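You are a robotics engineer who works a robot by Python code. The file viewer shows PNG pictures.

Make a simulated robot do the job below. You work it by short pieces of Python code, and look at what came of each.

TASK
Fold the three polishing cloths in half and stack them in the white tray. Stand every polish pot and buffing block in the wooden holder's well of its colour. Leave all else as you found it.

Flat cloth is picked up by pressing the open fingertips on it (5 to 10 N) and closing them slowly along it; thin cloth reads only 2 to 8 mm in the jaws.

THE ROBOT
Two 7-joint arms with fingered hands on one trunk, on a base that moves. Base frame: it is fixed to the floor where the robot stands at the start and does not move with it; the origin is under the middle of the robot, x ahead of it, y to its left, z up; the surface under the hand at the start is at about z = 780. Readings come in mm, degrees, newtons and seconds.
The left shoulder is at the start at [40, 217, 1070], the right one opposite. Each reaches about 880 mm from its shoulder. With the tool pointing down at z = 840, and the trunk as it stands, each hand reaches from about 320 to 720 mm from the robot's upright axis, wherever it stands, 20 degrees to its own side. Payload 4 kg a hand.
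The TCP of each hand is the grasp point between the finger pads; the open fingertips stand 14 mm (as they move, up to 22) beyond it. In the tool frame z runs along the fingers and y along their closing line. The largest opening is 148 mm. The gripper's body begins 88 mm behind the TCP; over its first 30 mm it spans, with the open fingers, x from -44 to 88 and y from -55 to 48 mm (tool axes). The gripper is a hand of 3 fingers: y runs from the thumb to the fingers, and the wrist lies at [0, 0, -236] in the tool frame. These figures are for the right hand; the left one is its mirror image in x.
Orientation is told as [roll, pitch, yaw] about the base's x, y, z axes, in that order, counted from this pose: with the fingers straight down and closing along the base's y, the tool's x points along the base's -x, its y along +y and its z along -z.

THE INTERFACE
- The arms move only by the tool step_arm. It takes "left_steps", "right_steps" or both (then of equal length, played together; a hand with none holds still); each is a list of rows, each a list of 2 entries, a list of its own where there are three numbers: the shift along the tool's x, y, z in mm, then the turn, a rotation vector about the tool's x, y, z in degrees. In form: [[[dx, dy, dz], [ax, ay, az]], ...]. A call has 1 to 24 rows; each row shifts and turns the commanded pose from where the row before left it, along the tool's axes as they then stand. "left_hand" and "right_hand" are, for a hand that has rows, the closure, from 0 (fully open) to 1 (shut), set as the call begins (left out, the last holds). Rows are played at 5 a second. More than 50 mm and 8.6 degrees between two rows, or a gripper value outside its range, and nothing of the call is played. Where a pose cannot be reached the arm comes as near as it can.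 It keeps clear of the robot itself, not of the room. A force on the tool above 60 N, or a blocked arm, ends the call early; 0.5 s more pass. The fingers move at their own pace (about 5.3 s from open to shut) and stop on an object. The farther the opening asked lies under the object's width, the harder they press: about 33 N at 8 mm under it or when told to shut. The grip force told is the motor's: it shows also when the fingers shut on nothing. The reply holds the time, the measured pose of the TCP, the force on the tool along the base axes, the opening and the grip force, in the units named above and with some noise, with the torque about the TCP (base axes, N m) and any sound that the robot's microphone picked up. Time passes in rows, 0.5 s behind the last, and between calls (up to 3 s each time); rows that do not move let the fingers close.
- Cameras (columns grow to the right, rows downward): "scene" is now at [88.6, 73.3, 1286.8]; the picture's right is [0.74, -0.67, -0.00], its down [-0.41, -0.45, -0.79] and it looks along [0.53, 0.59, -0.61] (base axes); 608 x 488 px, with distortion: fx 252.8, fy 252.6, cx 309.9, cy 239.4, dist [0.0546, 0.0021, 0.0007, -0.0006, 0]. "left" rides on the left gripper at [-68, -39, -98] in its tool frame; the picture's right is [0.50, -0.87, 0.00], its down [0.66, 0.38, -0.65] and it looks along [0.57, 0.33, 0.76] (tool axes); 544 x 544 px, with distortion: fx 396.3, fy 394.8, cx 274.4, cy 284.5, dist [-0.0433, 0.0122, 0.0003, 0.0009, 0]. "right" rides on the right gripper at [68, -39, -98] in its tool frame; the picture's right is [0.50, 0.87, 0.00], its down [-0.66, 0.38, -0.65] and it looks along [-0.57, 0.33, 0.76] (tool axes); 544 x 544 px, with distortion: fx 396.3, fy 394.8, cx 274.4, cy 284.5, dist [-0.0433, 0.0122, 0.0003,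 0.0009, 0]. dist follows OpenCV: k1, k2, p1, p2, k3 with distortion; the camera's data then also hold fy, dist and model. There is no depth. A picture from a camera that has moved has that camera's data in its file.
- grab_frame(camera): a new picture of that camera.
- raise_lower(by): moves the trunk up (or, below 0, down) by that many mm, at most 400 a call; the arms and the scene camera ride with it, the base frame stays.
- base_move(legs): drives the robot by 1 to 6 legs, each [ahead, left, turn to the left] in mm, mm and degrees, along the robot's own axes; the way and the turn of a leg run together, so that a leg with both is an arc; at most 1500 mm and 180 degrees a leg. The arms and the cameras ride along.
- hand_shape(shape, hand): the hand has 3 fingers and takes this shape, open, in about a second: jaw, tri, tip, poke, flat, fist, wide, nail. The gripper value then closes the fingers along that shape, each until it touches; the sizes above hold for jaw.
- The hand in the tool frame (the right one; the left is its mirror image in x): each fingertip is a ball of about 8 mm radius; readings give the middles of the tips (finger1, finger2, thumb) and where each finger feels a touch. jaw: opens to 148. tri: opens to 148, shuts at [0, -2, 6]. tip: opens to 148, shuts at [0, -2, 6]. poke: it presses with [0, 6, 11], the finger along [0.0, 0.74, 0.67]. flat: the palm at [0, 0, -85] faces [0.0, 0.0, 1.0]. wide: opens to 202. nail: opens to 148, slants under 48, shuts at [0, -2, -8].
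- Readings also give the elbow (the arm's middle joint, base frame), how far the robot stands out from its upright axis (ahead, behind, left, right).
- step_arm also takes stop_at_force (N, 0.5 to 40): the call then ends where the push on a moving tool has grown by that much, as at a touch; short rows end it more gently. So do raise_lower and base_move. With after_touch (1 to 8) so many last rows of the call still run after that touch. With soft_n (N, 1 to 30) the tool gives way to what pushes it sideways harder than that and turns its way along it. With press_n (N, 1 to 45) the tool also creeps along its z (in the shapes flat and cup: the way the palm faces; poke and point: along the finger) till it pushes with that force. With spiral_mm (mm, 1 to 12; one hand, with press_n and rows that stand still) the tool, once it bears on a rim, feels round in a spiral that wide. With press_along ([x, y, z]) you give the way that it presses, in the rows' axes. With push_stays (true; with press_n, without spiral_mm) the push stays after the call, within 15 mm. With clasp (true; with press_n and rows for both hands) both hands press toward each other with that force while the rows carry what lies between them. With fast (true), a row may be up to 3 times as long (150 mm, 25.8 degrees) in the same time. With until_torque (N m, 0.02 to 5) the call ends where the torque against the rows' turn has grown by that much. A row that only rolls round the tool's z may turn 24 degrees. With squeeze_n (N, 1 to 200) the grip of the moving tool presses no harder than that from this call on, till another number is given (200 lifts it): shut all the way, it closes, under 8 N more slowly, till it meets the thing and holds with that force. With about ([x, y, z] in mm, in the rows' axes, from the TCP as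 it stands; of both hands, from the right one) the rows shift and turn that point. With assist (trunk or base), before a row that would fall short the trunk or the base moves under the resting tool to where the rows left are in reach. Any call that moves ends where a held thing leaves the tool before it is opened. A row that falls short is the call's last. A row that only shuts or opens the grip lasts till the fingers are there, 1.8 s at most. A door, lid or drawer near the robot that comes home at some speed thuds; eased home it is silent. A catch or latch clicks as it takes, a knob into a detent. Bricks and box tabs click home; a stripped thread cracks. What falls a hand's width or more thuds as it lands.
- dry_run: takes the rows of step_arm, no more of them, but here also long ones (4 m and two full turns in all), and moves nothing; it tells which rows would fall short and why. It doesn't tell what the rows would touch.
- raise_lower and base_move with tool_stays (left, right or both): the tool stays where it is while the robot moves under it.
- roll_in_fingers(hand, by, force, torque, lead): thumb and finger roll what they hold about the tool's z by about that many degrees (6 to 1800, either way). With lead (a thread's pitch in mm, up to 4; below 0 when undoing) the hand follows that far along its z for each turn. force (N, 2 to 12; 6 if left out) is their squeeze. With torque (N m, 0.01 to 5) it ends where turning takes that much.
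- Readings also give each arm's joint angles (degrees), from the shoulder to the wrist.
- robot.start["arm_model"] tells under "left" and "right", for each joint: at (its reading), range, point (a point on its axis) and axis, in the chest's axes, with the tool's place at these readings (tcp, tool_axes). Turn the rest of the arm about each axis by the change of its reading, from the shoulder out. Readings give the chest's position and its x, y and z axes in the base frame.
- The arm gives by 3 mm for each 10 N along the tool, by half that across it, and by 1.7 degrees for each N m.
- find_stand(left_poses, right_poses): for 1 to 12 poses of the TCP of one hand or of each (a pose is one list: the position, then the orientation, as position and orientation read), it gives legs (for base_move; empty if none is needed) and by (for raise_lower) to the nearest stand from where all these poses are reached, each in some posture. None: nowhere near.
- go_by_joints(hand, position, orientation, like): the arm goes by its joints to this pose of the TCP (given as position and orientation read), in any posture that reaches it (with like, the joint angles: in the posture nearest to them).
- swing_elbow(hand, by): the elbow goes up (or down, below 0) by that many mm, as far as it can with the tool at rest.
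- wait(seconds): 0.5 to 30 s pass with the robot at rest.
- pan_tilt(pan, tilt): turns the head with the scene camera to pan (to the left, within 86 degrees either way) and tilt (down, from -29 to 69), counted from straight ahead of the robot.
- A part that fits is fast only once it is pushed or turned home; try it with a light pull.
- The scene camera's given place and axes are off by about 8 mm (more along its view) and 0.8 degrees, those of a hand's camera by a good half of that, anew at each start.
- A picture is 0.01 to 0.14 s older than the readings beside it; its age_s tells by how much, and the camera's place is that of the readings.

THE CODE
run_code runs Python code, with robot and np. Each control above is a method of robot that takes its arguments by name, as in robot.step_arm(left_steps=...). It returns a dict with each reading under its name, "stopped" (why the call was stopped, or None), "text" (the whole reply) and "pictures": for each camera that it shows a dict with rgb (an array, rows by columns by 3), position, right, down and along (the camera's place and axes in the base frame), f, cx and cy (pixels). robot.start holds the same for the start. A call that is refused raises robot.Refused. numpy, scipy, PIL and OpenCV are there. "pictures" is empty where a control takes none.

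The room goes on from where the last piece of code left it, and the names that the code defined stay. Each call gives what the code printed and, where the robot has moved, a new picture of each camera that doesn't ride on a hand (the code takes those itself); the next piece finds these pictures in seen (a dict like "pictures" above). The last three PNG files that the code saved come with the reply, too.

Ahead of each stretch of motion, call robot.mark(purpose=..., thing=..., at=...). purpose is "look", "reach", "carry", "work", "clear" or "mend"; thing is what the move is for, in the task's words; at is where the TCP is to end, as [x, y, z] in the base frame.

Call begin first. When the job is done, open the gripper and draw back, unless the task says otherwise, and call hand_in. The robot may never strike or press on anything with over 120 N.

Request:
begin()

```text
The code runs in /workdir/runs/start0.
clock: 0.0
left_position: [335.7, 366.9, 1034.8]
left_orientation: [-0.1, 0.0, 0.2]
left_contact_force: [0.0, 0.0, 0.0]
left_torque: [0.0, 0.0, 0.0]
left_grip_width: 147.8
left_grip_force: 0.0
left_shape: jaw
left_fingertips: [[-71.4, 40.6, 6.2], [71.1, 42.0, 5.5], [-0.6, -81.8, 6.1]]
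left_joint angles: [135.1, 70.6, -102.4, 119.2, -115.4, 139.4, -91.7]
left_elbow: [150.0, 551.0, 1170.0]
right_position: [447.0, 73.8, 984.5]
right_orientation: [0.0, 0.0, 0.0]
right_contact_force: [0.0, 0.0, 0.0]
right_torque: [0.0, 0.0, 0.0]
right_grip_width: 147.8
right_grip_force: 0.1
right_shape: jaw
right_fingertips: [[70.5, 41.1, 5.5], [-71.0, 41.3, 6.4], [-0.1, -81.9, 6.2]]
right_joint angles: [110.8, 2.2, -90.0, 85.1, 147.5, -112.9, 30.3]
right_elbow: [382.0, -201.0, 1200.0]
trunk travel left (down, up): [-239.0, 266.0]
robot x, y, heading: [0.1, 2.2, 0.3]
stands out: [530.0, 280.0, 620.0, 280.0]
chest position: [4.2, 2.2, 1068.8]
chest axes: [[1.0, 0.0, -0.0039], [0.0, 1.0, -0.0021], [0.0039, 0.0021, 1.0]]
head pan, tilt: [48.0, 37.4]
at 0 s; pictures: scene
```

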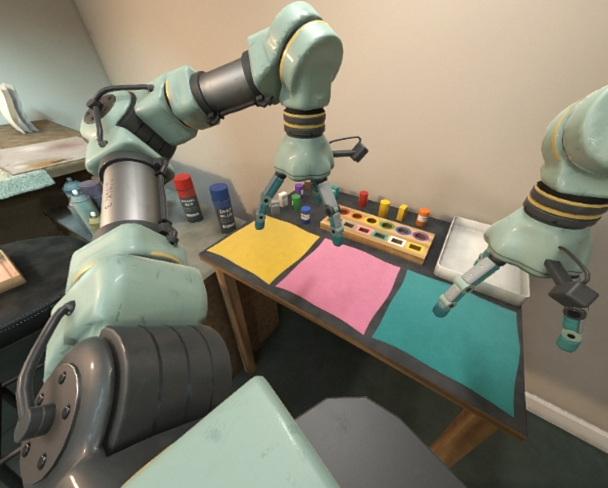

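```python
import numpy as np, cv2, json, pickle
from PIL import Image
print(robot.start.keys())
print({k:(v if k!='rgb' else v.shape) for k,v in robot.start['pictures']['scene'].items()})
P={}
for c in ['scene','left','right']:
    r=robot.grab_frame(camera=c)
    P[c]=r['pictures'][c]
    print({k:(v if k!='rgb' else v.shape) for k,v in P[c].items()})
    im=Image.fromarray(P[c]['rgb']); im=im.resize((im.width*2,im.height*2),Image.LANCZOS); im.save(f'{c}0.png')
print(robot.start['arm_model'])
print([m for m in dir(robot) if not m.startswith('_')])
```

```text
dict_keys(['stopped', 'text', 'clock', 'left_position', 'left_orientation', 'left_contact_force', 'left_torque', 'left_grip_width', 'left_grip_force', 'left_shape', 'left_fingertips', 'left_joint angles', 'left_elbow', 'right_position', 'right_orientation', 'right_contact_force', 'right_torque', 'right_grip_width', 'right_grip_force', 'right_shape', 'right_fingertips', 'right_joint angles', 'right_elbow', 'trunk travel left (down, up)', 'robot x, y, heading', 'stands out', 'chest position', 'chest axes', 'head pan, tilt', 'pictures', 'arm_model'])
{'position': array([  88.6,   73.3, 1286.8]), 'right': array([ 0.7431, -0.6692, -0.0015]), 'down': array([-0.4097, -0.4532, -0.7917]), 'along': array([ 0.5291,  0.5889, -0.611 ]), 'f': 252.8, 'cx': 309.9, 'cy': 239.4, 'fy': 252.6, 'dist': array([ 0.0546,  0.0021,  0.0007, -0.0006,  0.    ]), 'model': 'radial', 'age_s': 0.036, 'rgb': (488, 608, 3)}
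{'position': array([  88.6,   73.3, 1286.8]), 'right': array([ 0.7431, -0.6692, -0.0015]), 'down': array([-0.4097, -0.4532, -0.7917]), 'along': array([ 0.5291,  0.5889, -0.611 ]), 'f': 252.8, 'cx': 309.9, 'cy': 239.4, 'fy': 252.6, 'dist': array([ 0.0546,  0.0021,  0.0007, -0.0006,  0.    ]), 'model': 'radial', 'age_s': 0.036, 'rgb': (488, 608, 3)}
{'position': array([ 404. ,  328. , 1132.6]), 'right': array([-0.4974, -0.8676,  0.0031]), 'down': array([-0.656 ,  0.3784,  0.653 ]), 'along': array([-0.5677,  0.3228, -0.7573]), 'f': 396.3, 'cx': 274.4, 'cy': 284.5, 'fy': 394.8, 'dist': array([-0.0433,  0.0122,  0.0003,  0.0009,  0.    ]), 'model': 'radial', 'age_s': 0.042, 'rgb': (544, 544, 3)}
{'position': array([ 377.5,   35.4, 1082.5]), 'right': array([-5.00e-01,  8.66e-01,  4.00e-04]), 'down': array([0.6562, 0.3786, 0.6529]), 'along': array([ 0.5652,  0.3267, -0.7575]), 'f': 396.3, 'cx': 274.4, 'cy': 284.5, 'fy': 394.8, 'dist': array([-0.0433,  0.0122,  0.0003,  0.0009,  0.    ]), 'model': 'radial', 'age_s': 0.045, 'rgb': (544, 544, 3)}
{'left': {'at': [135.06, 70.62, -102.44, 119.22, -115.37, 139.35, -91.65], 'range': [[-66.0, 170.0], [-23.0, 147.0], [-147.0, 147.0], [2.0, 144.0], [-164.0, 164.0], [-164.0, 164.0], [-172.0, 172.0]], 'point': [[35.9, 144.2, 1.3], [35.9, 214.3, 1.4], [61.4, 317.6, 27.5], [145.2, 548.9, 103.4], [215.1, 502.7, 145.6], [325.7, 362.2, 206.5], [326.1, 362.3, 151.5]], 'axis': [[0.0, -1.0, -0.0021], [-0.7106, -0.0015, 0.7036], [-0.2335, -0.9428, -0.2378], [0.551, 0.0732, -0.8313], [-0.5853, 0.744, -0.3224], [-0.0317, 0.8646, 0.5014], [-0.0084, -0.0017, 1.0]], 'slides': [False, False, False, False, False, False, False], 'tcp': [327.6, 362.6, -29.2], 'tool_axes': [[-1.0, -0.0028, -0.0084], [-0.0029, 1.0, 0.0017], [0.0084, 0.0017, -1.0]]}, 'right':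 {'at': [110.84, 2.23, -89.98, 85.08, 147.53, -112.9, 30.34], 'range': [[-66.0, 170.0], [-23.0, 147.0], [-147.0, 147.0], [2.0, 144.0], [-164.0, 164.0], [-164.0, 164.0], [-172.0, 172.0]], 'point': [[35.9, -148.6, 0.7], [35.9, -218.8, 0.5], [138.0, -223.1, 39.9], [377.5, -203.3, 132.1], [415.7, -118.8, 147.0], [437.6, 68.6, 155.9], [438.0, 68.8, 100.9]], 'axis': [[0.0, -1.0, -0.0021], [0.3594, 0.0019, -0.9332], [0.9325, -0.0397, 0.3591], [-0.3595, -0.0022, 0.9332], [0.1161, 0.9921, 0.0471], [0.7511, 0.4396, -0.4925], [0.0076, 0.0046, -1.0]], 'slides': [False, False, False, False, False, False, False], 'tcp': [439.4, 69.7, -79.7], 'tool_axes': [[-1.0, 0.0002, -0.0075], [0.0001, 1.0, 0.0046], [0.0076, 0.0046, -1.0]]}}
['Refused', 'start']
at 0 s; pictures: scene0.png, left0.png, right0.png
```

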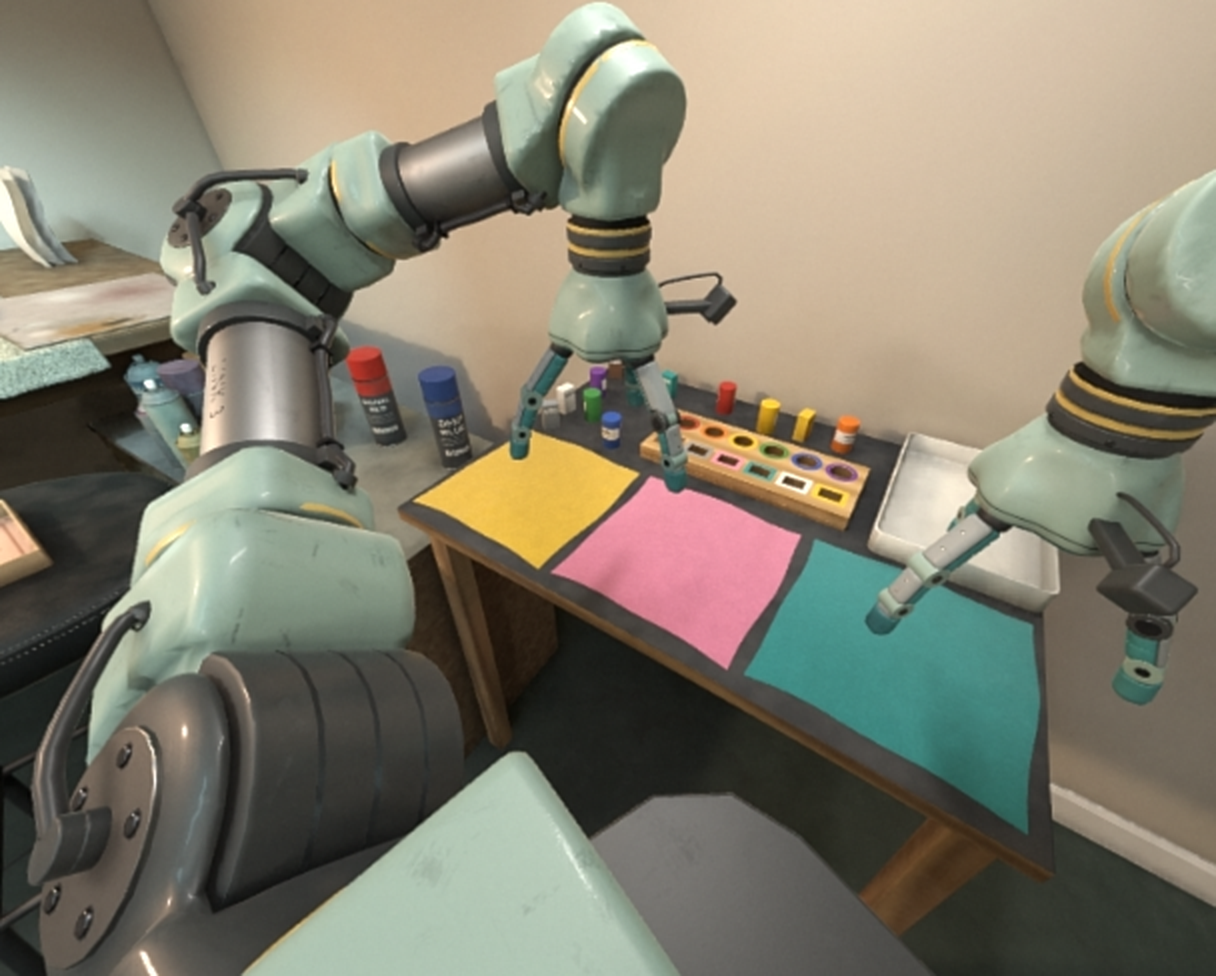

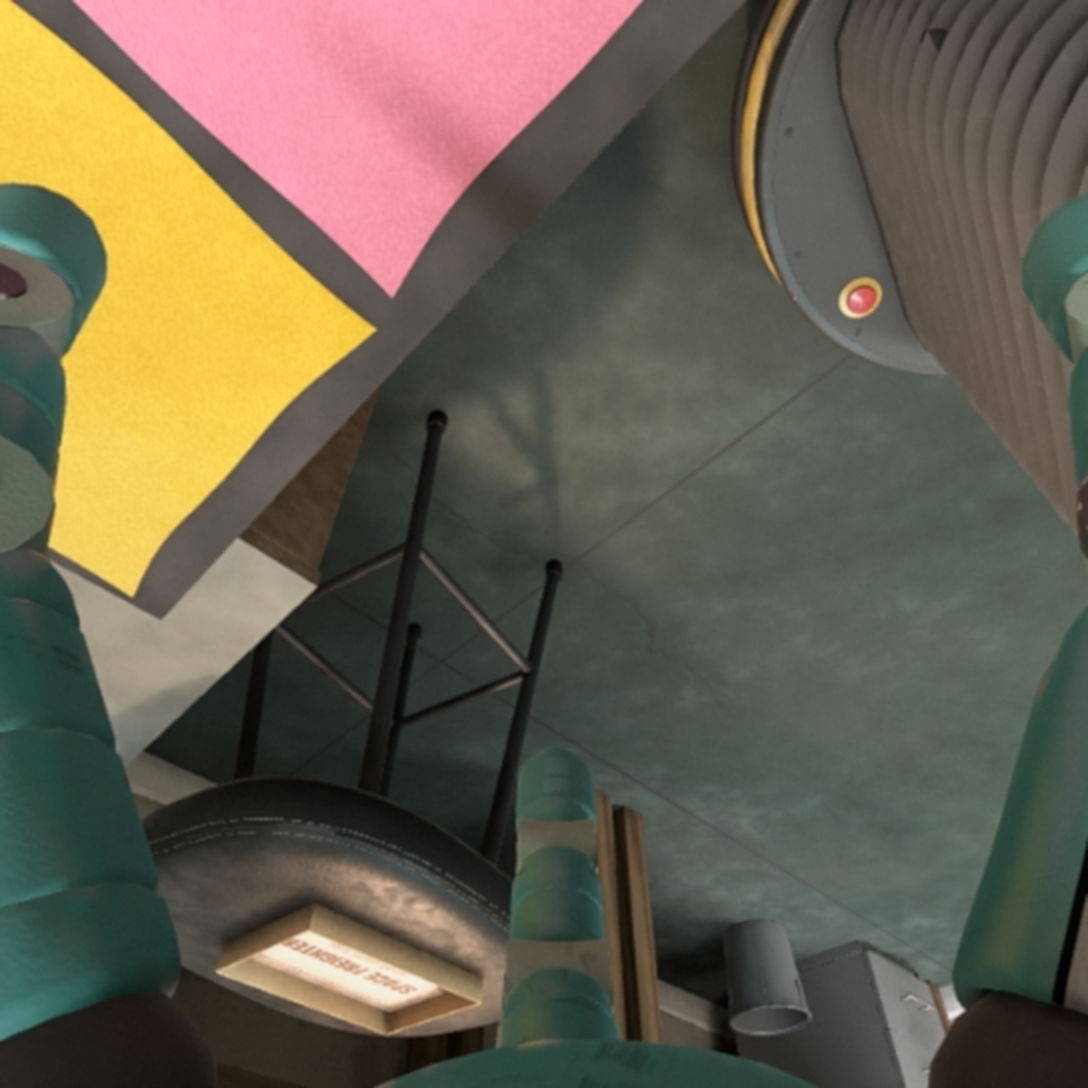

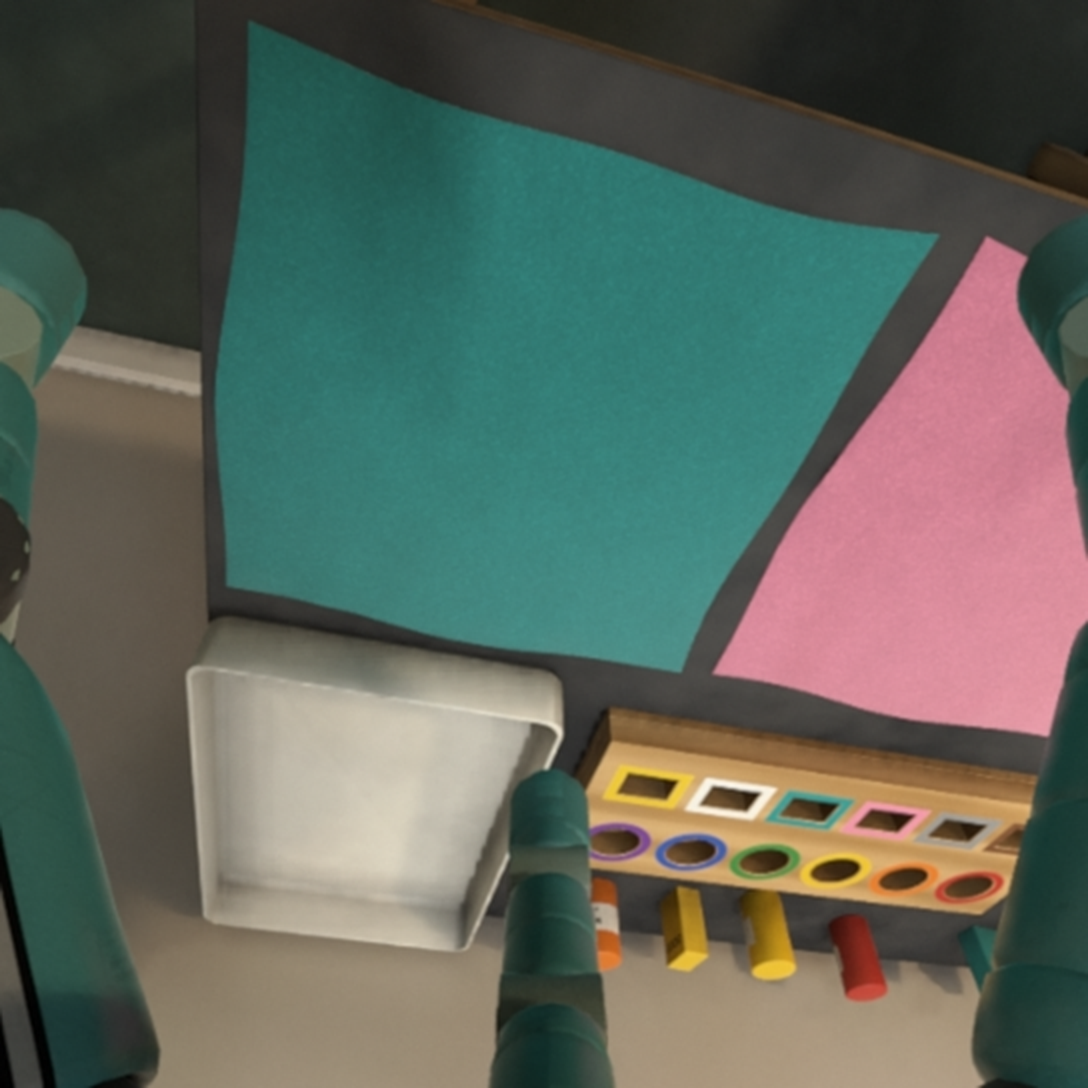

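```python
from scipy.spatial.transform import Rotation as Rot
def Kof(p): return np.array([[p['f'],0,p['cx']],[0,p['fy'],p['cy']],[0,0,1.]])
def Rof(p): return np.array([p['right'],p['down'],p['along']],float)
def proj(p,X):
    X=np.asarray(X,float).reshape(-1,3)
    c=(X-p['position'])@Rof(p).T
    z=np.maximum(c[:,2],1e-3)
    x=c[:,0]/z;y=c[:,1]/z
    k1,k2,p1,p2,k3=p['dist'];r2=x*x+y*y
    s=1+k1*r2+k2*r2**2+k3*r2**3
    xd=x*s+2*p1*x*y+p2*(r2+2*x*x); yd=y*s+p1*(r2+2*y*y)+2*p2*x*y
    o=np.stack([p['f']*xd+p['cx'],p['fy']*yd+p['cy']],1)
    o[(c[:,2]<1)|(r2>4)]=-1e4
    return o
def ray(p,uv):
    uv=np.asarray(uv,float).reshape(-1,1,2)
    n=cv2.undistortPointsIter(uv,Kof(p),np.array(p['dist']),None,None,(3,50,1e-9)).reshape(-1,2)
    d=np.c_[n,np.ones(len(n))]@Rof(p)
    return d/np.linalg.norm(d,axis=1,keepdims=True)
def bp(p,uv,z):
    d=ray(p,uv); t=(z-p['position'][2])/d[:,2]
    return (p['position']+d*t[:,None]).squeeze()
def tri(obs):
    A=np.zeros((3,3));b=np.zeros(3)
    L=[]
    for p,uv in obs:
        d=ray(p,uv)[0];M=np.eye(3)-np.outer(d,d);A+=M;b+=M@p['position'];L.append((M,p['position']))
    X=np.linalg.solve(A,b)
    return X,[round(float(np.linalg.norm(M@(X-o))),1) for M,o in L]
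def ortho(p,z,xr=(200,900),yr=(-100,900),s=1.2,grid=50):
    # top view: up = +x, left = +y
    H=int((xr[1]-xr[0])*s);W=int((yr[1]-yr[0])*s)
    xs=xr[1]-(np.arange(H)+.5)/s; ys=yr[1]-(np.arange(W)+.5)/s
    X,Y=np.meshgrid(xs,ys,indexing='ij')
    uv=proj(p,np.stack([X.ravel(),Y.ravel(),np.full(X.size,z)],1)).astype(np.float32)
    im=cv2.remap(p['rgb'],uv[:,0].reshape(H,W),uv[:,1].reshape(H,W),cv2.INTER_CUBIC)
    if grid:
        ov=im.copy()
        for x in range(int(np.ceil(xr[0]/grid))*grid,int(xr[1])+1,grid):
            v=int((xr[1]-x)*s); cv2.line(ov,(0,v),(W,v),(255,255,255),1)
        for y in range(int(np.ceil(yr[0]/grid))*grid,int(yr[1])+1,grid):
            u=int((yr[1]-y)*s); cv2.line(ov,(u,0),(u,H),(255,255,255),1)
        im=cv2.addWeighted(ov,.3,im,.7,0)
        for x in range(int(np.ceil(xr[0]/grid))*grid,int(xr[1])+1,grid):
            v=int((xr[1]-x)*s); cv2.putText(im,str(x),(2,v-2),0,.4,(255,255,0),1)
        for y in range(int(np.ceil(yr[0]/grid))*grid,int(yr[1])+1,grid):
            u=int((yr[1]-y)*s); cv2.putText(im,str(y),(u+2,12),0,.4,(255,255,0),1)
    return im
def save(im,n): Image.fromarray(im).save(n)
def crop(p,box,s,n=None,ticks=20):
    x0,y0,x1,y1=box
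    im=cv2.resize(p['rgb'][y0:y1,x0:x1],None,fx=s,fy=s,interpolation=cv2.INTER_CUBIC)
    if ticks:
        for x in range(-(-x0//ticks)*ticks,x1,ticks):
            u=int((x-x0+.5)*s); cv2.line(im,(u,0),(u,8),(255,255,0),1); cv2.putText(im,str(x),(u+2,18),0,.4,(255,255,0),1)
        for y in range(-(-y0//ticks)*ticks,y1,ticks):
            v=int((y-y0+.5)*s); cv2.line(im,(0,v),(8,v),(255,255,0),1); cv2.putText(im,str(y),(10,v+4),0,.4,(255,255,0),1)
    if n: save(im,n)
    return im
P0=dict(P)
save(ortho(P['scene'],780),'o1.png')
save(ortho(P['right'],780),'o2.png')
crop(P['scene'],(250,165,450,275),6,'c1.png');
```

```text
at 0 s; pictures: o1.png, o2.png, c1.png
```

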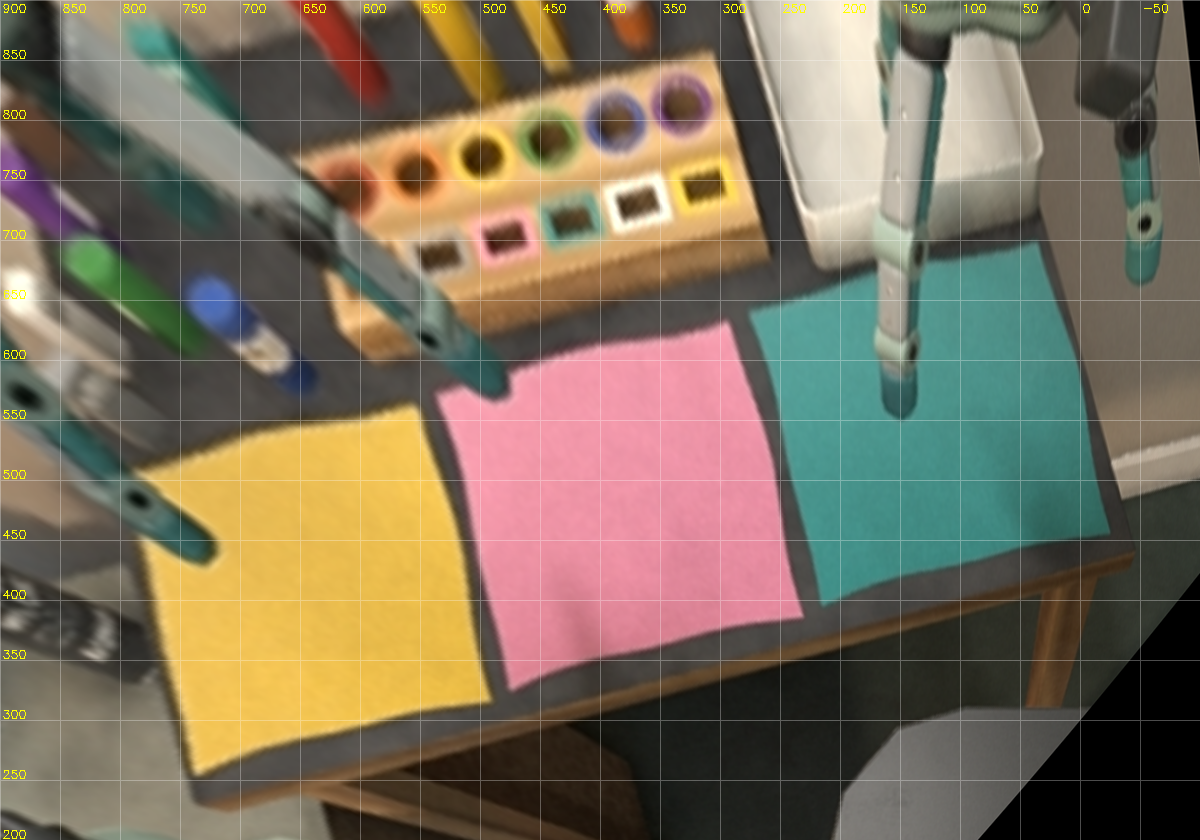

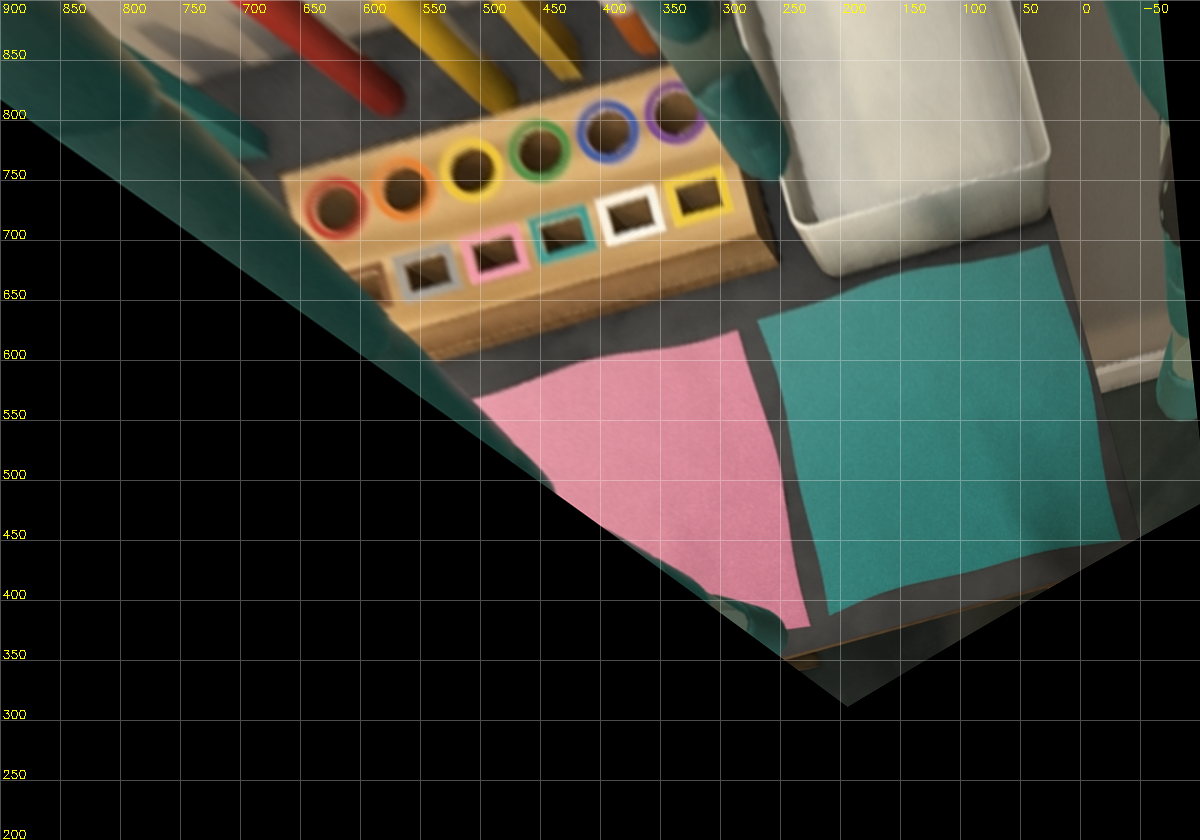

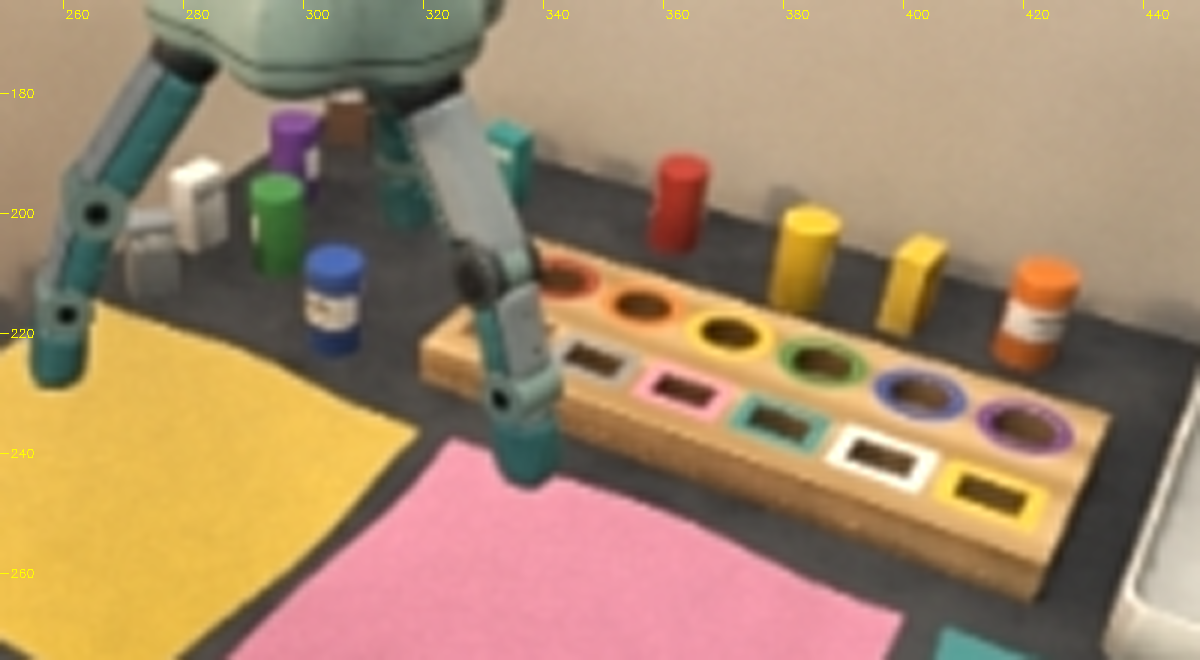

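```python
S,Lc,Rc=P0['scene'],P0['left'],P0['right']
h=lambda *a:(np.array(a,float)+.5)/2-.5
# cloth corners triangulated
print('teal nr',tri([(S,h(1029,833)),(Rc,h(249,20))]))
print('teal nl',tri([(S,h(745,675)),(Rc,h(939,235))]))
print('teal fl',tri([(S,h(814,539)),(Rc,h(682,672))]))
print('teal fr',tri([(S,h(1034,624)),(Rc,h(226,586))]))
print('pink nl',tri([(S,h(551,571)),(Lc,h(392,298))]))
print('yel nr',tri([(S,h(539,569)),(Lc,h(377,330))]))
print('yel nl',tri([(S,h(412,500)),(Lc,h(134,598))]))
print('edge L',bp(Lc,[h(160,618),h(380,387),h(745,5)],780))
print('edge R',bp(Rc,[h(440,3),h(1080,203),h(197,5),h(208,610)],780))
for z in (200,250,300,350):
    b=bp(Lc,[h(733,150),h(790,310),h(850,355),h(935,374),h(748,10)],z); print(z,np.hypot(b[:,0],b[:,1]).round(), bp(Lc,[h(838,45),h(850,0),h(910,335)],z).round())
print(ray(Lc,[h(915,340),h(1075,530)]))
# tray
print('tray rim',tri([(S,h(912,433)),(Rc,h(462,949))]), tri([(S,h(1053,596)),(Rc,h(192,670))]))
print('holder',tri([(S,(434,234)),(Rc,h(575,868))]), tri([(S,(414.5,246.7)),(Rc,h(649,786))]),tri([(S,(371,219.8)),(Rc,h(836,870))]))
print('red top',tri([(S,(363.2,192.3)),(Rc,h(866,990))]),'yel top',tri([(S,(384.3,201.3)),(Rc,h(774,969))]))
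crop(S,(420,190,608,470),4,'c1.png'); crop(S,(130,150,330,330),5,'c2.png');
```

```text
teal nr (array([444.64758469, -25.92170913, 798.77915013]), [3.6, 3.6])
teal nl (array([388.25661855, 207.8477465 , 788.04353002]), [3.3, 3.3])
teal fl (array([639.70326393, 276.09784785, 775.08839413]), [2.7, 2.7])
teal fr (array([707.06817939,  30.255971  , 772.29280614]), [4.2, 4.2])
pink nl (array([319.3335083 , 456.71104798, 797.29283926]), [4.5, 4.5])
yel nr (array([310.61615213, 471.91180704, 795.22145967]), [4.1, 4.1])
yel nl (array([248.74989649, 707.10098245, 793.93467678]), [8.2, 8.2])
edge L [[226.67044462 709.5536515  780.        ]
 [284.39991559 491.26701792 780.        ]
 [342.97487615 278.78918438 780.        ]]
edge R [[415.39749498  17.4723267  780.        ]
 [352.22406754 245.01381302 780.        ]
 [453.69263738 -49.58836426 780.        ]
 [718.62497953  22.85408227 780.        ]]
200 [286. 274. 276. 283. 308.] [[ 165.  129.  200.]
 [ 196.  107.  200.]
 [-183.  142.  200.]]
250 [296. 271. 263. 258. 320.] [[ 178.  139.  250.]
 [ 207.  119.  250.]
 [-152.  152.  250.]]
300 [307. 271. 253. 235. 331.] [[ 191.  150.  300.]
 [ 219.  131.  300.]
 [-120.  162.  300.]]
350 [318. 273. 247. 217. 342.] [[204. 161. 350.]
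 [230. 143. 350.]
 [-89. 172. 350.]]
[[-0.53136343 -0.16914729 -0.8300856 ]
 [-0.72035138 -0.23280502 -0.65337257]]
tray rim (array([970.63190228, 296.758476  , 804.24548398]), [0.0, 0.0]) (array([946.06487012,  22.68000556, 644.68537428]), [0.9, 0.9])
holder (array([774.45754344, 282.80001121, 830.9359548 ]), [1.4, 1.4]) (array([718.6878847 , 304.47340506, 797.32364779]), [2.8, 2.8]) (array([737.19698926, 479.92624228, 800.15574631]), [3.6, 3.6])
red top (array([835.95820513, 597.39141647, 827.69104698]), [2.9, 2.9]) yel top (array([838.45154337, 501.81391636, 827.51041359]), [1.9, 1.9])
at 0 s; pictures: c1.png, c2.png
```

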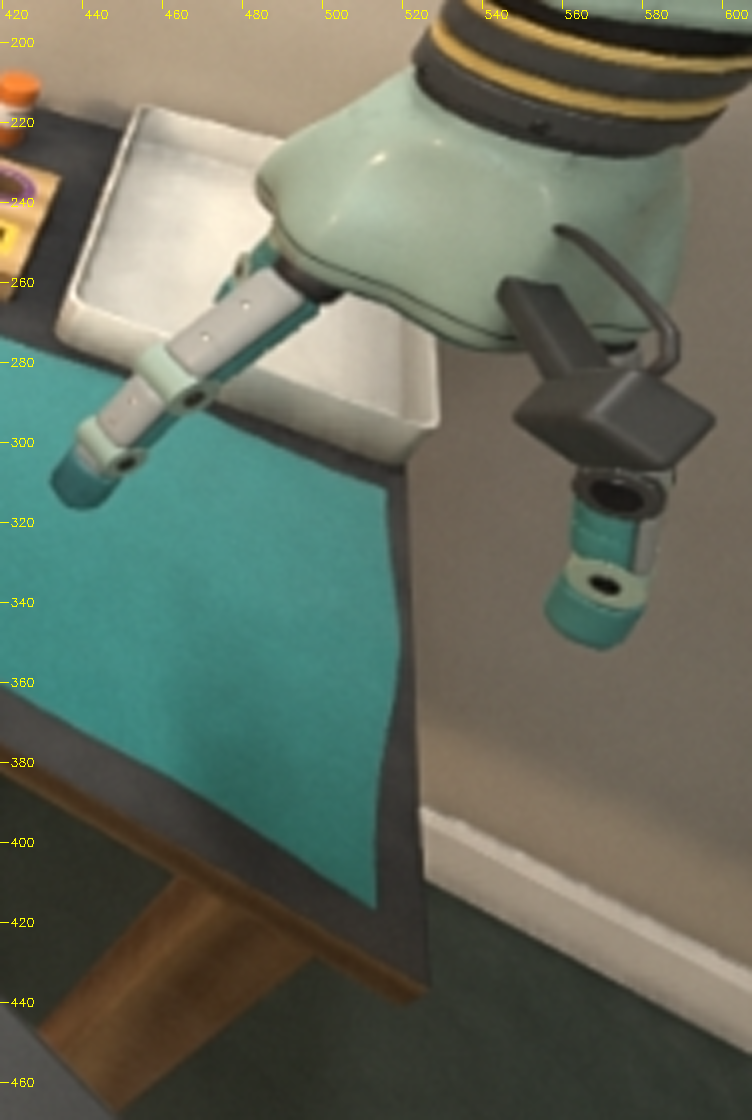

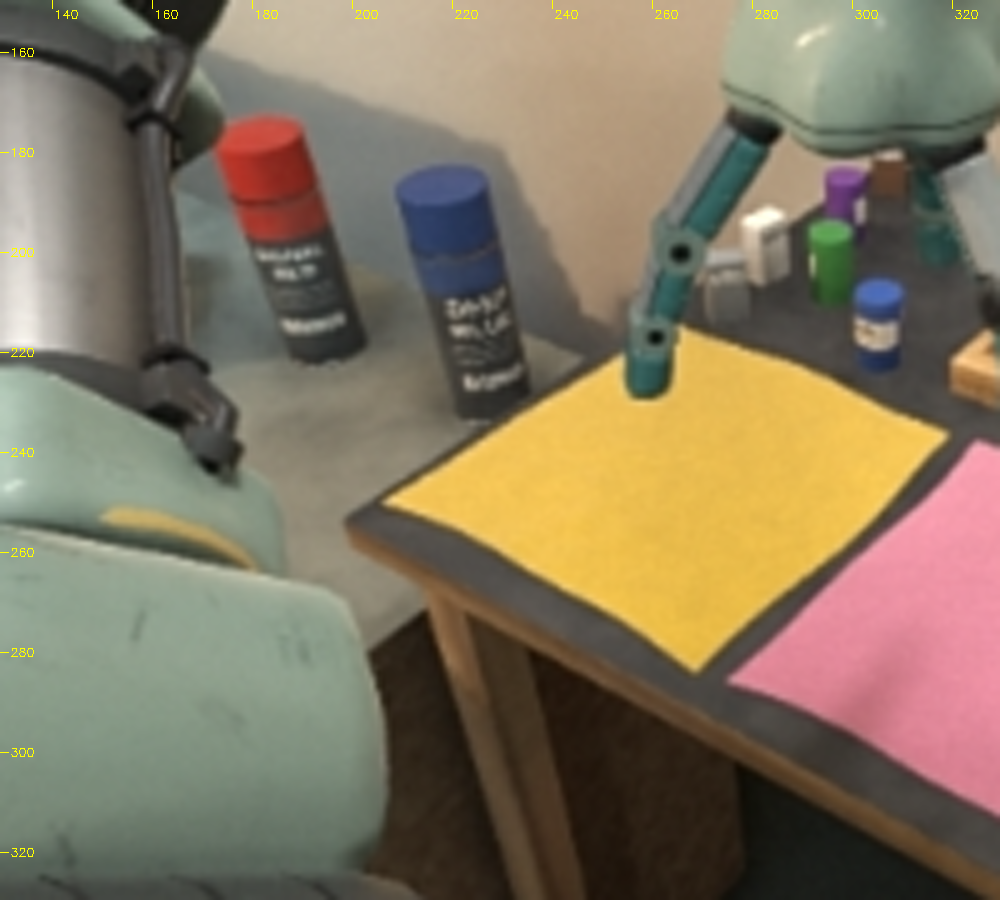

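```python
TH=np.radians(15.3)
def T(X):
    X=np.asarray(X,float); c,s=np.cos(TH),np.sin(TH); o=X.copy()
    o[...,0]=c*X[...,0]+s*X[...,1]; o[...,1]=-s*X[...,0]+c*X[...,1]; return o
def B(U):
    X=np.asarray(U,float); c,s=np.cos(TH),np.sin(TH); o=X.copy()
    o[...,0]=c*X[...,0]-s*X[...,1]; o[...,1]=s*X[...,0]+c*X[...,1]; return o
np.set_printoptions(precision=1,suppress=True,linewidth=160)
print('edge L',T(bp(Lc,[h(160,618),h(380,387),h(745,5)],780)))
print('edge R',T(bp(Rc,[h(440,3),h(1080,203),h(197,5),h(208,610),h(490,915),h(700,940),h(950,963)],780)))
print('edge S',T(bp(S,[h(399,508),h(1054,873),(440,219),(345,191)],780)))
print('foot',T(bp(S,[h(490,738),h(503,748),h(513,736)],0)))
print('skirt',T(bp(S,[h(1053,818),h(1214,900)],0)), T(bp(Rc,[h(70,332),h(198,352)],0)))
print('cab',T(bp(S,[h(557,645),h(515,700)],0)))
for z in (805,810,815,820):
    print(z,'rim',T(bp(Rc,[h(189,680),h(203,915),h(330,690),h(480,712),h(330,934),h(450,949),h(558,745),h(475,935)],z))[:,:2].ravel())
print('traybottom',T(bp(Rc,[h(230,617),h(400,646),h(545,671),h(230,884),h(450,908)],780))[:,:2].ravel())
print('stool feet',T(bp(Lc,[h(436,415),h(553,567),h(413,628)],0)))
for z in (700,800,900,1000): print(z,'waist',bp(S,[h(590,838),h(650,797),h(730,795),h(778,822),h(900,938)],z)[:,:2].ravel())
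def tcam(p):
    q=dict(p)
    for k in ('position','right','down','along'): q[k]=T(p[k])
    return q
save(ortho(tcam(Rc),780,(380,1100),(-250,700)),'o1.png')
save(ortho(tcam(S),780,(380,1100),(-250,800)),'o2.png')
save(ortho(tcam(S),0,(-500,1200),(-900,1300),s=.55,grid=100),'o3.png')
```

```text
edge L [[405.9 624.6 780. ]
 [404.  398.8 780. ]
 [404.4 178.4 780. ]]
edge R [[ 405.3  -92.8  780. ]
 [ 404.4  143.4  780. ]
 [ 424.5 -167.5  780. ]
 [ 699.2 -167.6  780. ]
 [1000.8   48.9  780. ]
 [1001.3  233.3  780. ]
 [ 993.1  474.8  780. ]]
edge S [[ 416.8  646.6  780. ]
 [ 413.6 -160.8  780. ]
 [1011.2   72.6  780. ]
 [1029.4  460.3  780. ]]
foot [[449.9 654.5   0. ]
 [449.5 610.7   0. ]
 [483.5 609.6   0. ]]
skirt [[1003.5 -484.3    0. ]
 [1011.8 -717.5    0. ]] [[1009.7 -618.7    0. ]
 [ 996.5 -436.1    0. ]]
cab [[743.4 678.2   0. ]
 [554.9 668.5   0. ]]
805 rim [ 728.6 -170.2 1008.5 -171.4  717.1  -96.5  714.6  -15.2 1014.1  -74.9 1015.4   20.5  732.4   34.   985.2   35.1]
810 rim [ 722.2 -168.4  997.  -169.4  710.9  -95.9  708.4  -16.1 1002.5  -74.8 1003.9   19.   726.    32.2  974.2   33.3]
815 rim [ 715.8 -166.5  985.6 -167.5  704.7  -95.4  702.3  -17.   991.   -74.6  992.3   17.4  719.5   30.4  963.2   31.4]
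820 rim [ 709.4 -164.6  974.2 -165.6  698.5  -94.8  696.1  -17.9  979.4  -74.4  980.7   15.9  713.    28.6  952.1   29.6]
traybottom [ 701.5 -156.1  700.5  -64.6  700.    17.8 1004.5 -158.4  997.2   15.1]
stool feet [[ 148.7  793.7    0. ]
 [-215.9  890.2    0. ]
 [-130.2 1203.9    0. ]]
700 waist [191.5 232.9 259.6 218.4 322.8 164.7 339.7 118.7 346.3   5. ]
800 waist [174.  205.7 230.5 193.7 282.9 149.1 296.9 111.  302.3  16.7]
900 waist [156.5 178.5 201.3 168.9 243.  133.5 254.1 103.2 258.4  28.3]
1000 waist [138.9 151.3 172.2 144.2 203.1 118.  211.3  95.5 214.5  39.9]
at 0 s; pictures: o1.png, o2.png, o3.png
```

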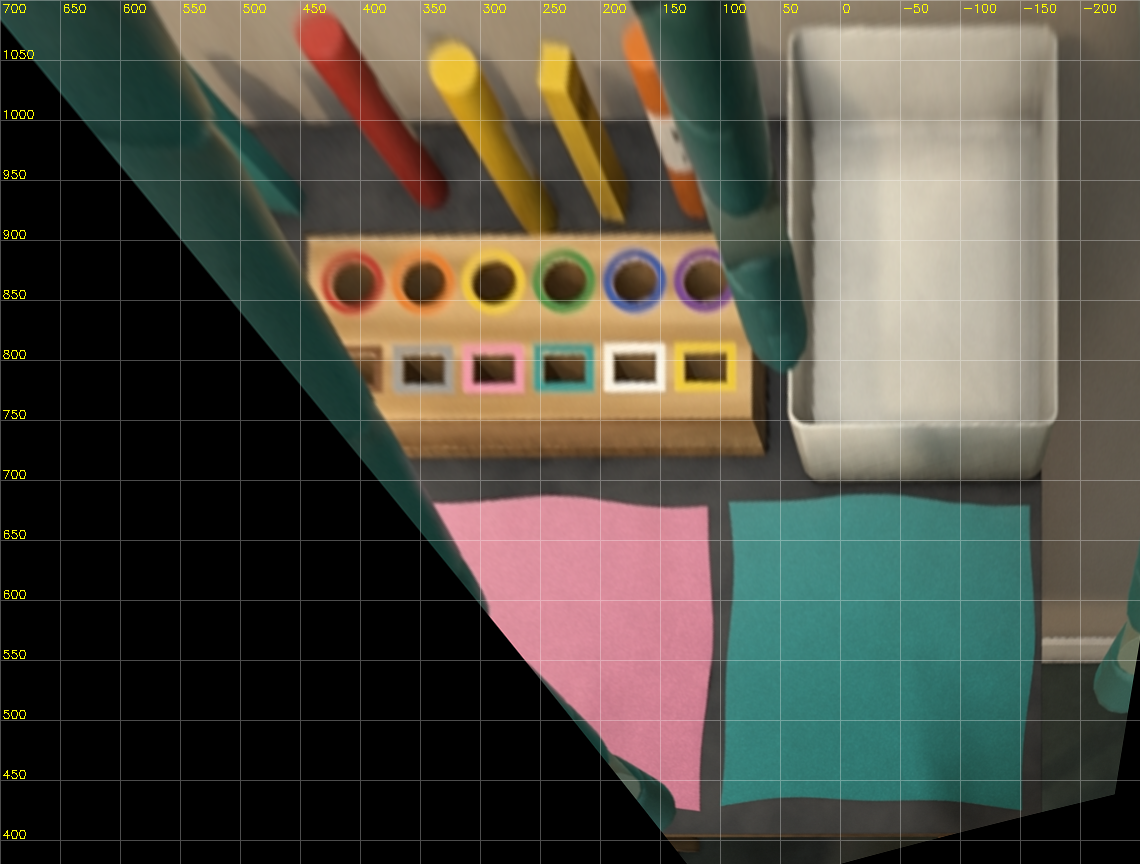

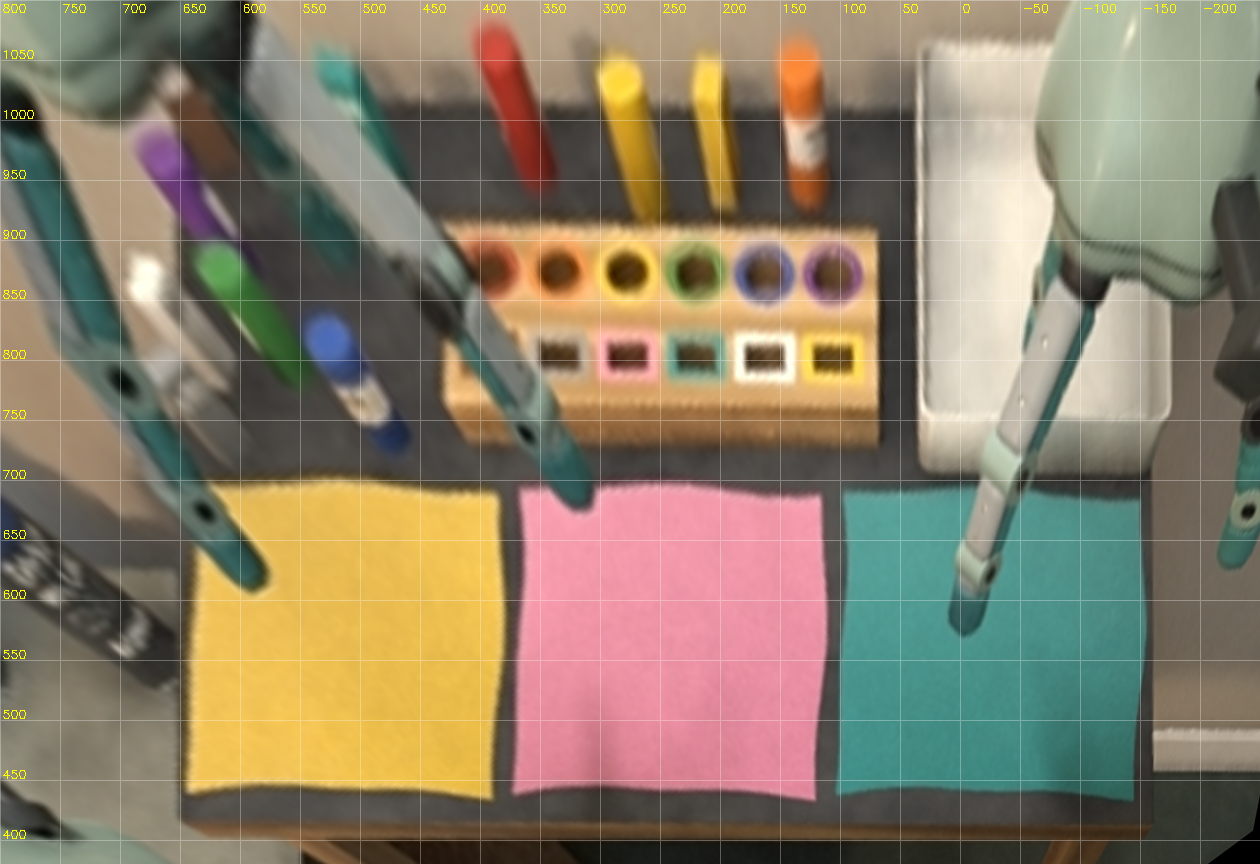

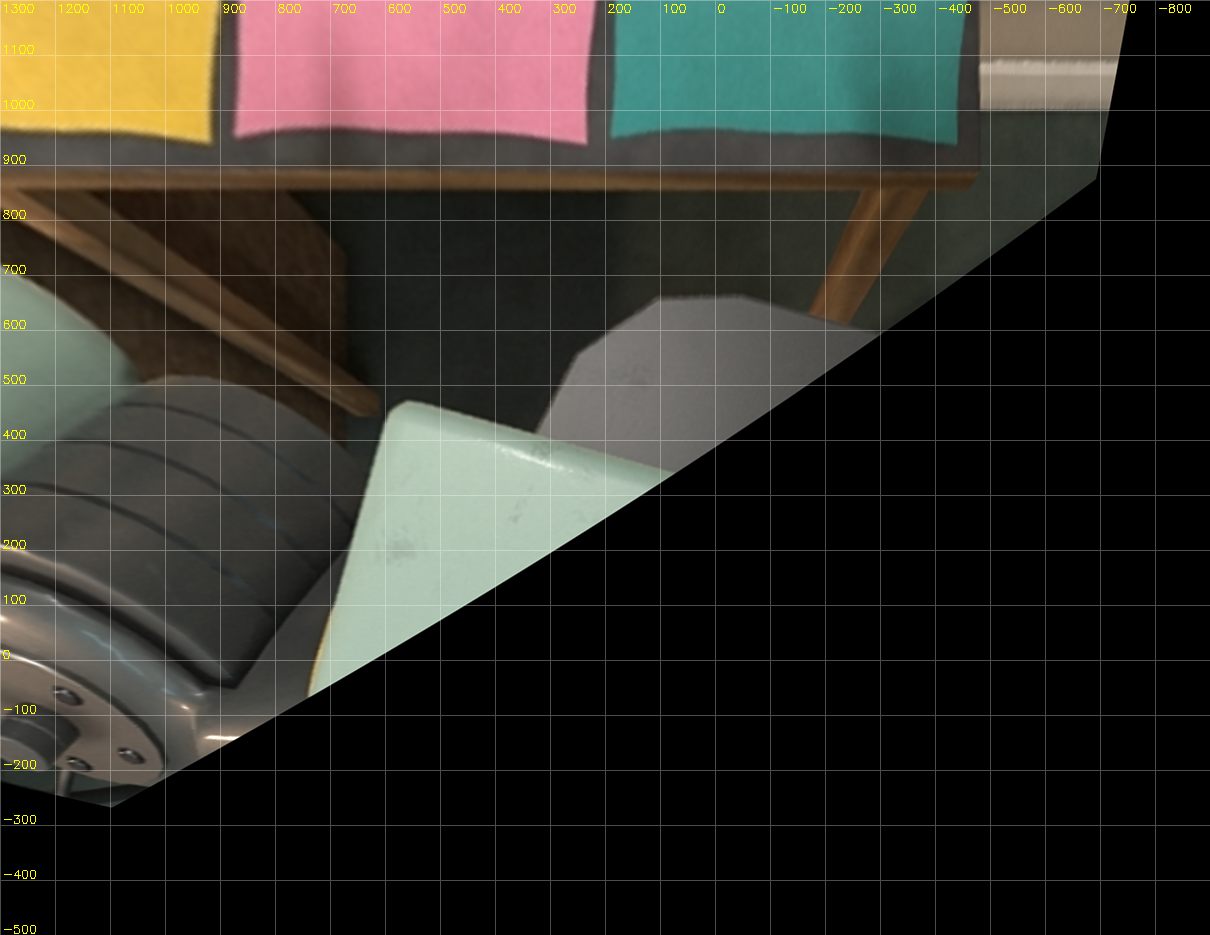

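```python
R0=np.diag([-1.,1,-1])
def Rrpy(o): return Rot.from_euler('xyz',o,degrees=True).as_matrix()@R0
def rpy(R): return Rot.from_matrix(R@R0.T).as_euler('xyz',degrees=True)
def Rz(a): return Rot.from_euler('z',a,degrees=True).as_matrix()
def Rv(v): return Rot.from_rotvec(np.asarray(v,float),degrees=True).as_matrix()
THD=np.degrees(TH)
def ori(yaw,lu=0,lv=0):
    # table-frame yaw; wrist leans by lu deg toward +u and lv deg toward +v
    return Rz(THD)@Rv([-lv,lu,0])@Rz(yaw)@R0
ST=dict(robot.start)
def upd(r):
    global ST
    for k,v in r.items():
        if k!='pictures': ST[k]=v
    return r
def pose(hd): return np.array(ST[hd+'_position'],float),Rrpy(ST[hd+'_orientation'])
def rows_of(ps):
    out=[]
    for (p0,Ra),(p1,Rb) in zip(ps[:-1],ps[1:]):
        out.append([(Ra.T@(p1-p0)).round(3).tolist(),Rot.from_matrix(Ra.T@Rb).as_rotvec(degrees=True).round(3).tolist()])
    return out
def show(r=None):
    for hd in ('left','right'):
        p,R=pose(hd); o=rpy(Rz(-THD)@R)
        print(hd,'T',T(p),'rpyT',o,'F',ST[hd+'_contact_force'],'w',ST[hd+'_grip_width'],'gf',ST[hd+'_grip_force'],'q',np.round(ST[hd+'_joint angles']),'elb',T(ST[hd+'_elbow']).round())
    b=ST['robot x, y, heading']; print('base',T(np.array([b[0],b[1],0]))[:2],round(b[2]-THD,1),'chest z',ST['chest position'][2],'stopped',ST['stopped'],'t',ST['clock'])
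AM=robot.start['arm_model']
def fk(hd,q):
    m=AM[hd];R=np.eye(3);t=np.zeros(3);pts=[]
    for i in range(7):
        a=np.array(m['axis'][i]);p=np.array(m['point'][i]);pts.append(R@p+t)
        Ri=Rv(a/np.linalg.norm(a)*(q[i]-m['at'][i])); t=R@(p-Ri@p)+t; R=R@Ri
    return R@np.array(m['tcp'])+t,R@np.array(m['tool_axes']).T,np.array(pts)
def tonow(stand,p,R):
    # pose (base frame) seen from a planned stand (u,v,psi) -> the same pose relative to the robot as it stands
    b=ST['robot x, y, heading']; M=Rz(b[2]-(stand[2]+THD)); o=B([stand[0],stand[1],0])
    return M@(p-o)+np.array([b[0],b[1],0]),M@R
def dry(stand,L=None,Rr=None):
    kw={}
    for hd,w in (('left',L),('right',Rr)):
        if w: kw[hd+'_steps']=rows_of([pose(hd)]+[tonow(stand,p,R) if stand else (p,R) for p,R in w])
    r=robot.dry_run(**kw); print(r['text']); return r
W=lambda u,v,z,yaw,lu=0,lv=0:(B([u,v,z]),ori(yaw,lu,lv))
dry((140,220,25),[W(555,634,900,90),W(555,634,800,180,0,-6),W(555,619,980,180,0,-6)],[W(555,386,900,0),W(555,386,800,0,0,6),W(555,401,980,0,0,6)])
TS=(300,-425,55)
dry(TS,[W(555,95,950,150),W(555,95,800,180,0,-6),W(555,80,950,180,0,-6),W(738,-10,950,270,-10,0),W(738,-10,890,270,-10,0),W(738,-110,800,270,-10,-30)],
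       [W(555,-153,950,0),W(555,-153,800,0,0,6),W(555,-138,950,0,0,6),W(956,-10,950,90,-20,0),W(956,-10,890,90,-20,0),W(956,-110,800,90,-20,-30)]);
```

```text
every row is in reach
left fingertips at the last pose, as now bent (base frame): [[461.0, 183.0, 971.0], [590.0, 124.0, 972.0], [577.0, 265.0, 984.0]]
right fingertips at the last pose, as now bent (base frame): [[404.0, 58.0, 971.0], [533.0, -1.0, 971.0], [417.0, -83.0, 984.0]]
left hand would fall short: row 6 (row 6: joint 5, 7 at its end (1 is at the shoulder); short by 19.0 mm and 4.0 degrees; the last pose is in reach with the trunk moved by 50.0 mm; with assist the robot looks for a place from which the rows are in reach)
left fingertips at the last pose, as now bent (base frame): [[486.0, -246.0, 768.0], [582.0, -169.0, 839.0], [469.0, -105.0, 783.0]]
right fingertips at the last pose, as now bent (base frame): [[573.0, -359.0, 748.0], [666.0, -278.0, 817.0], [677.0, -419.0, 823.0]]
at 0 s; pictures: scene
```

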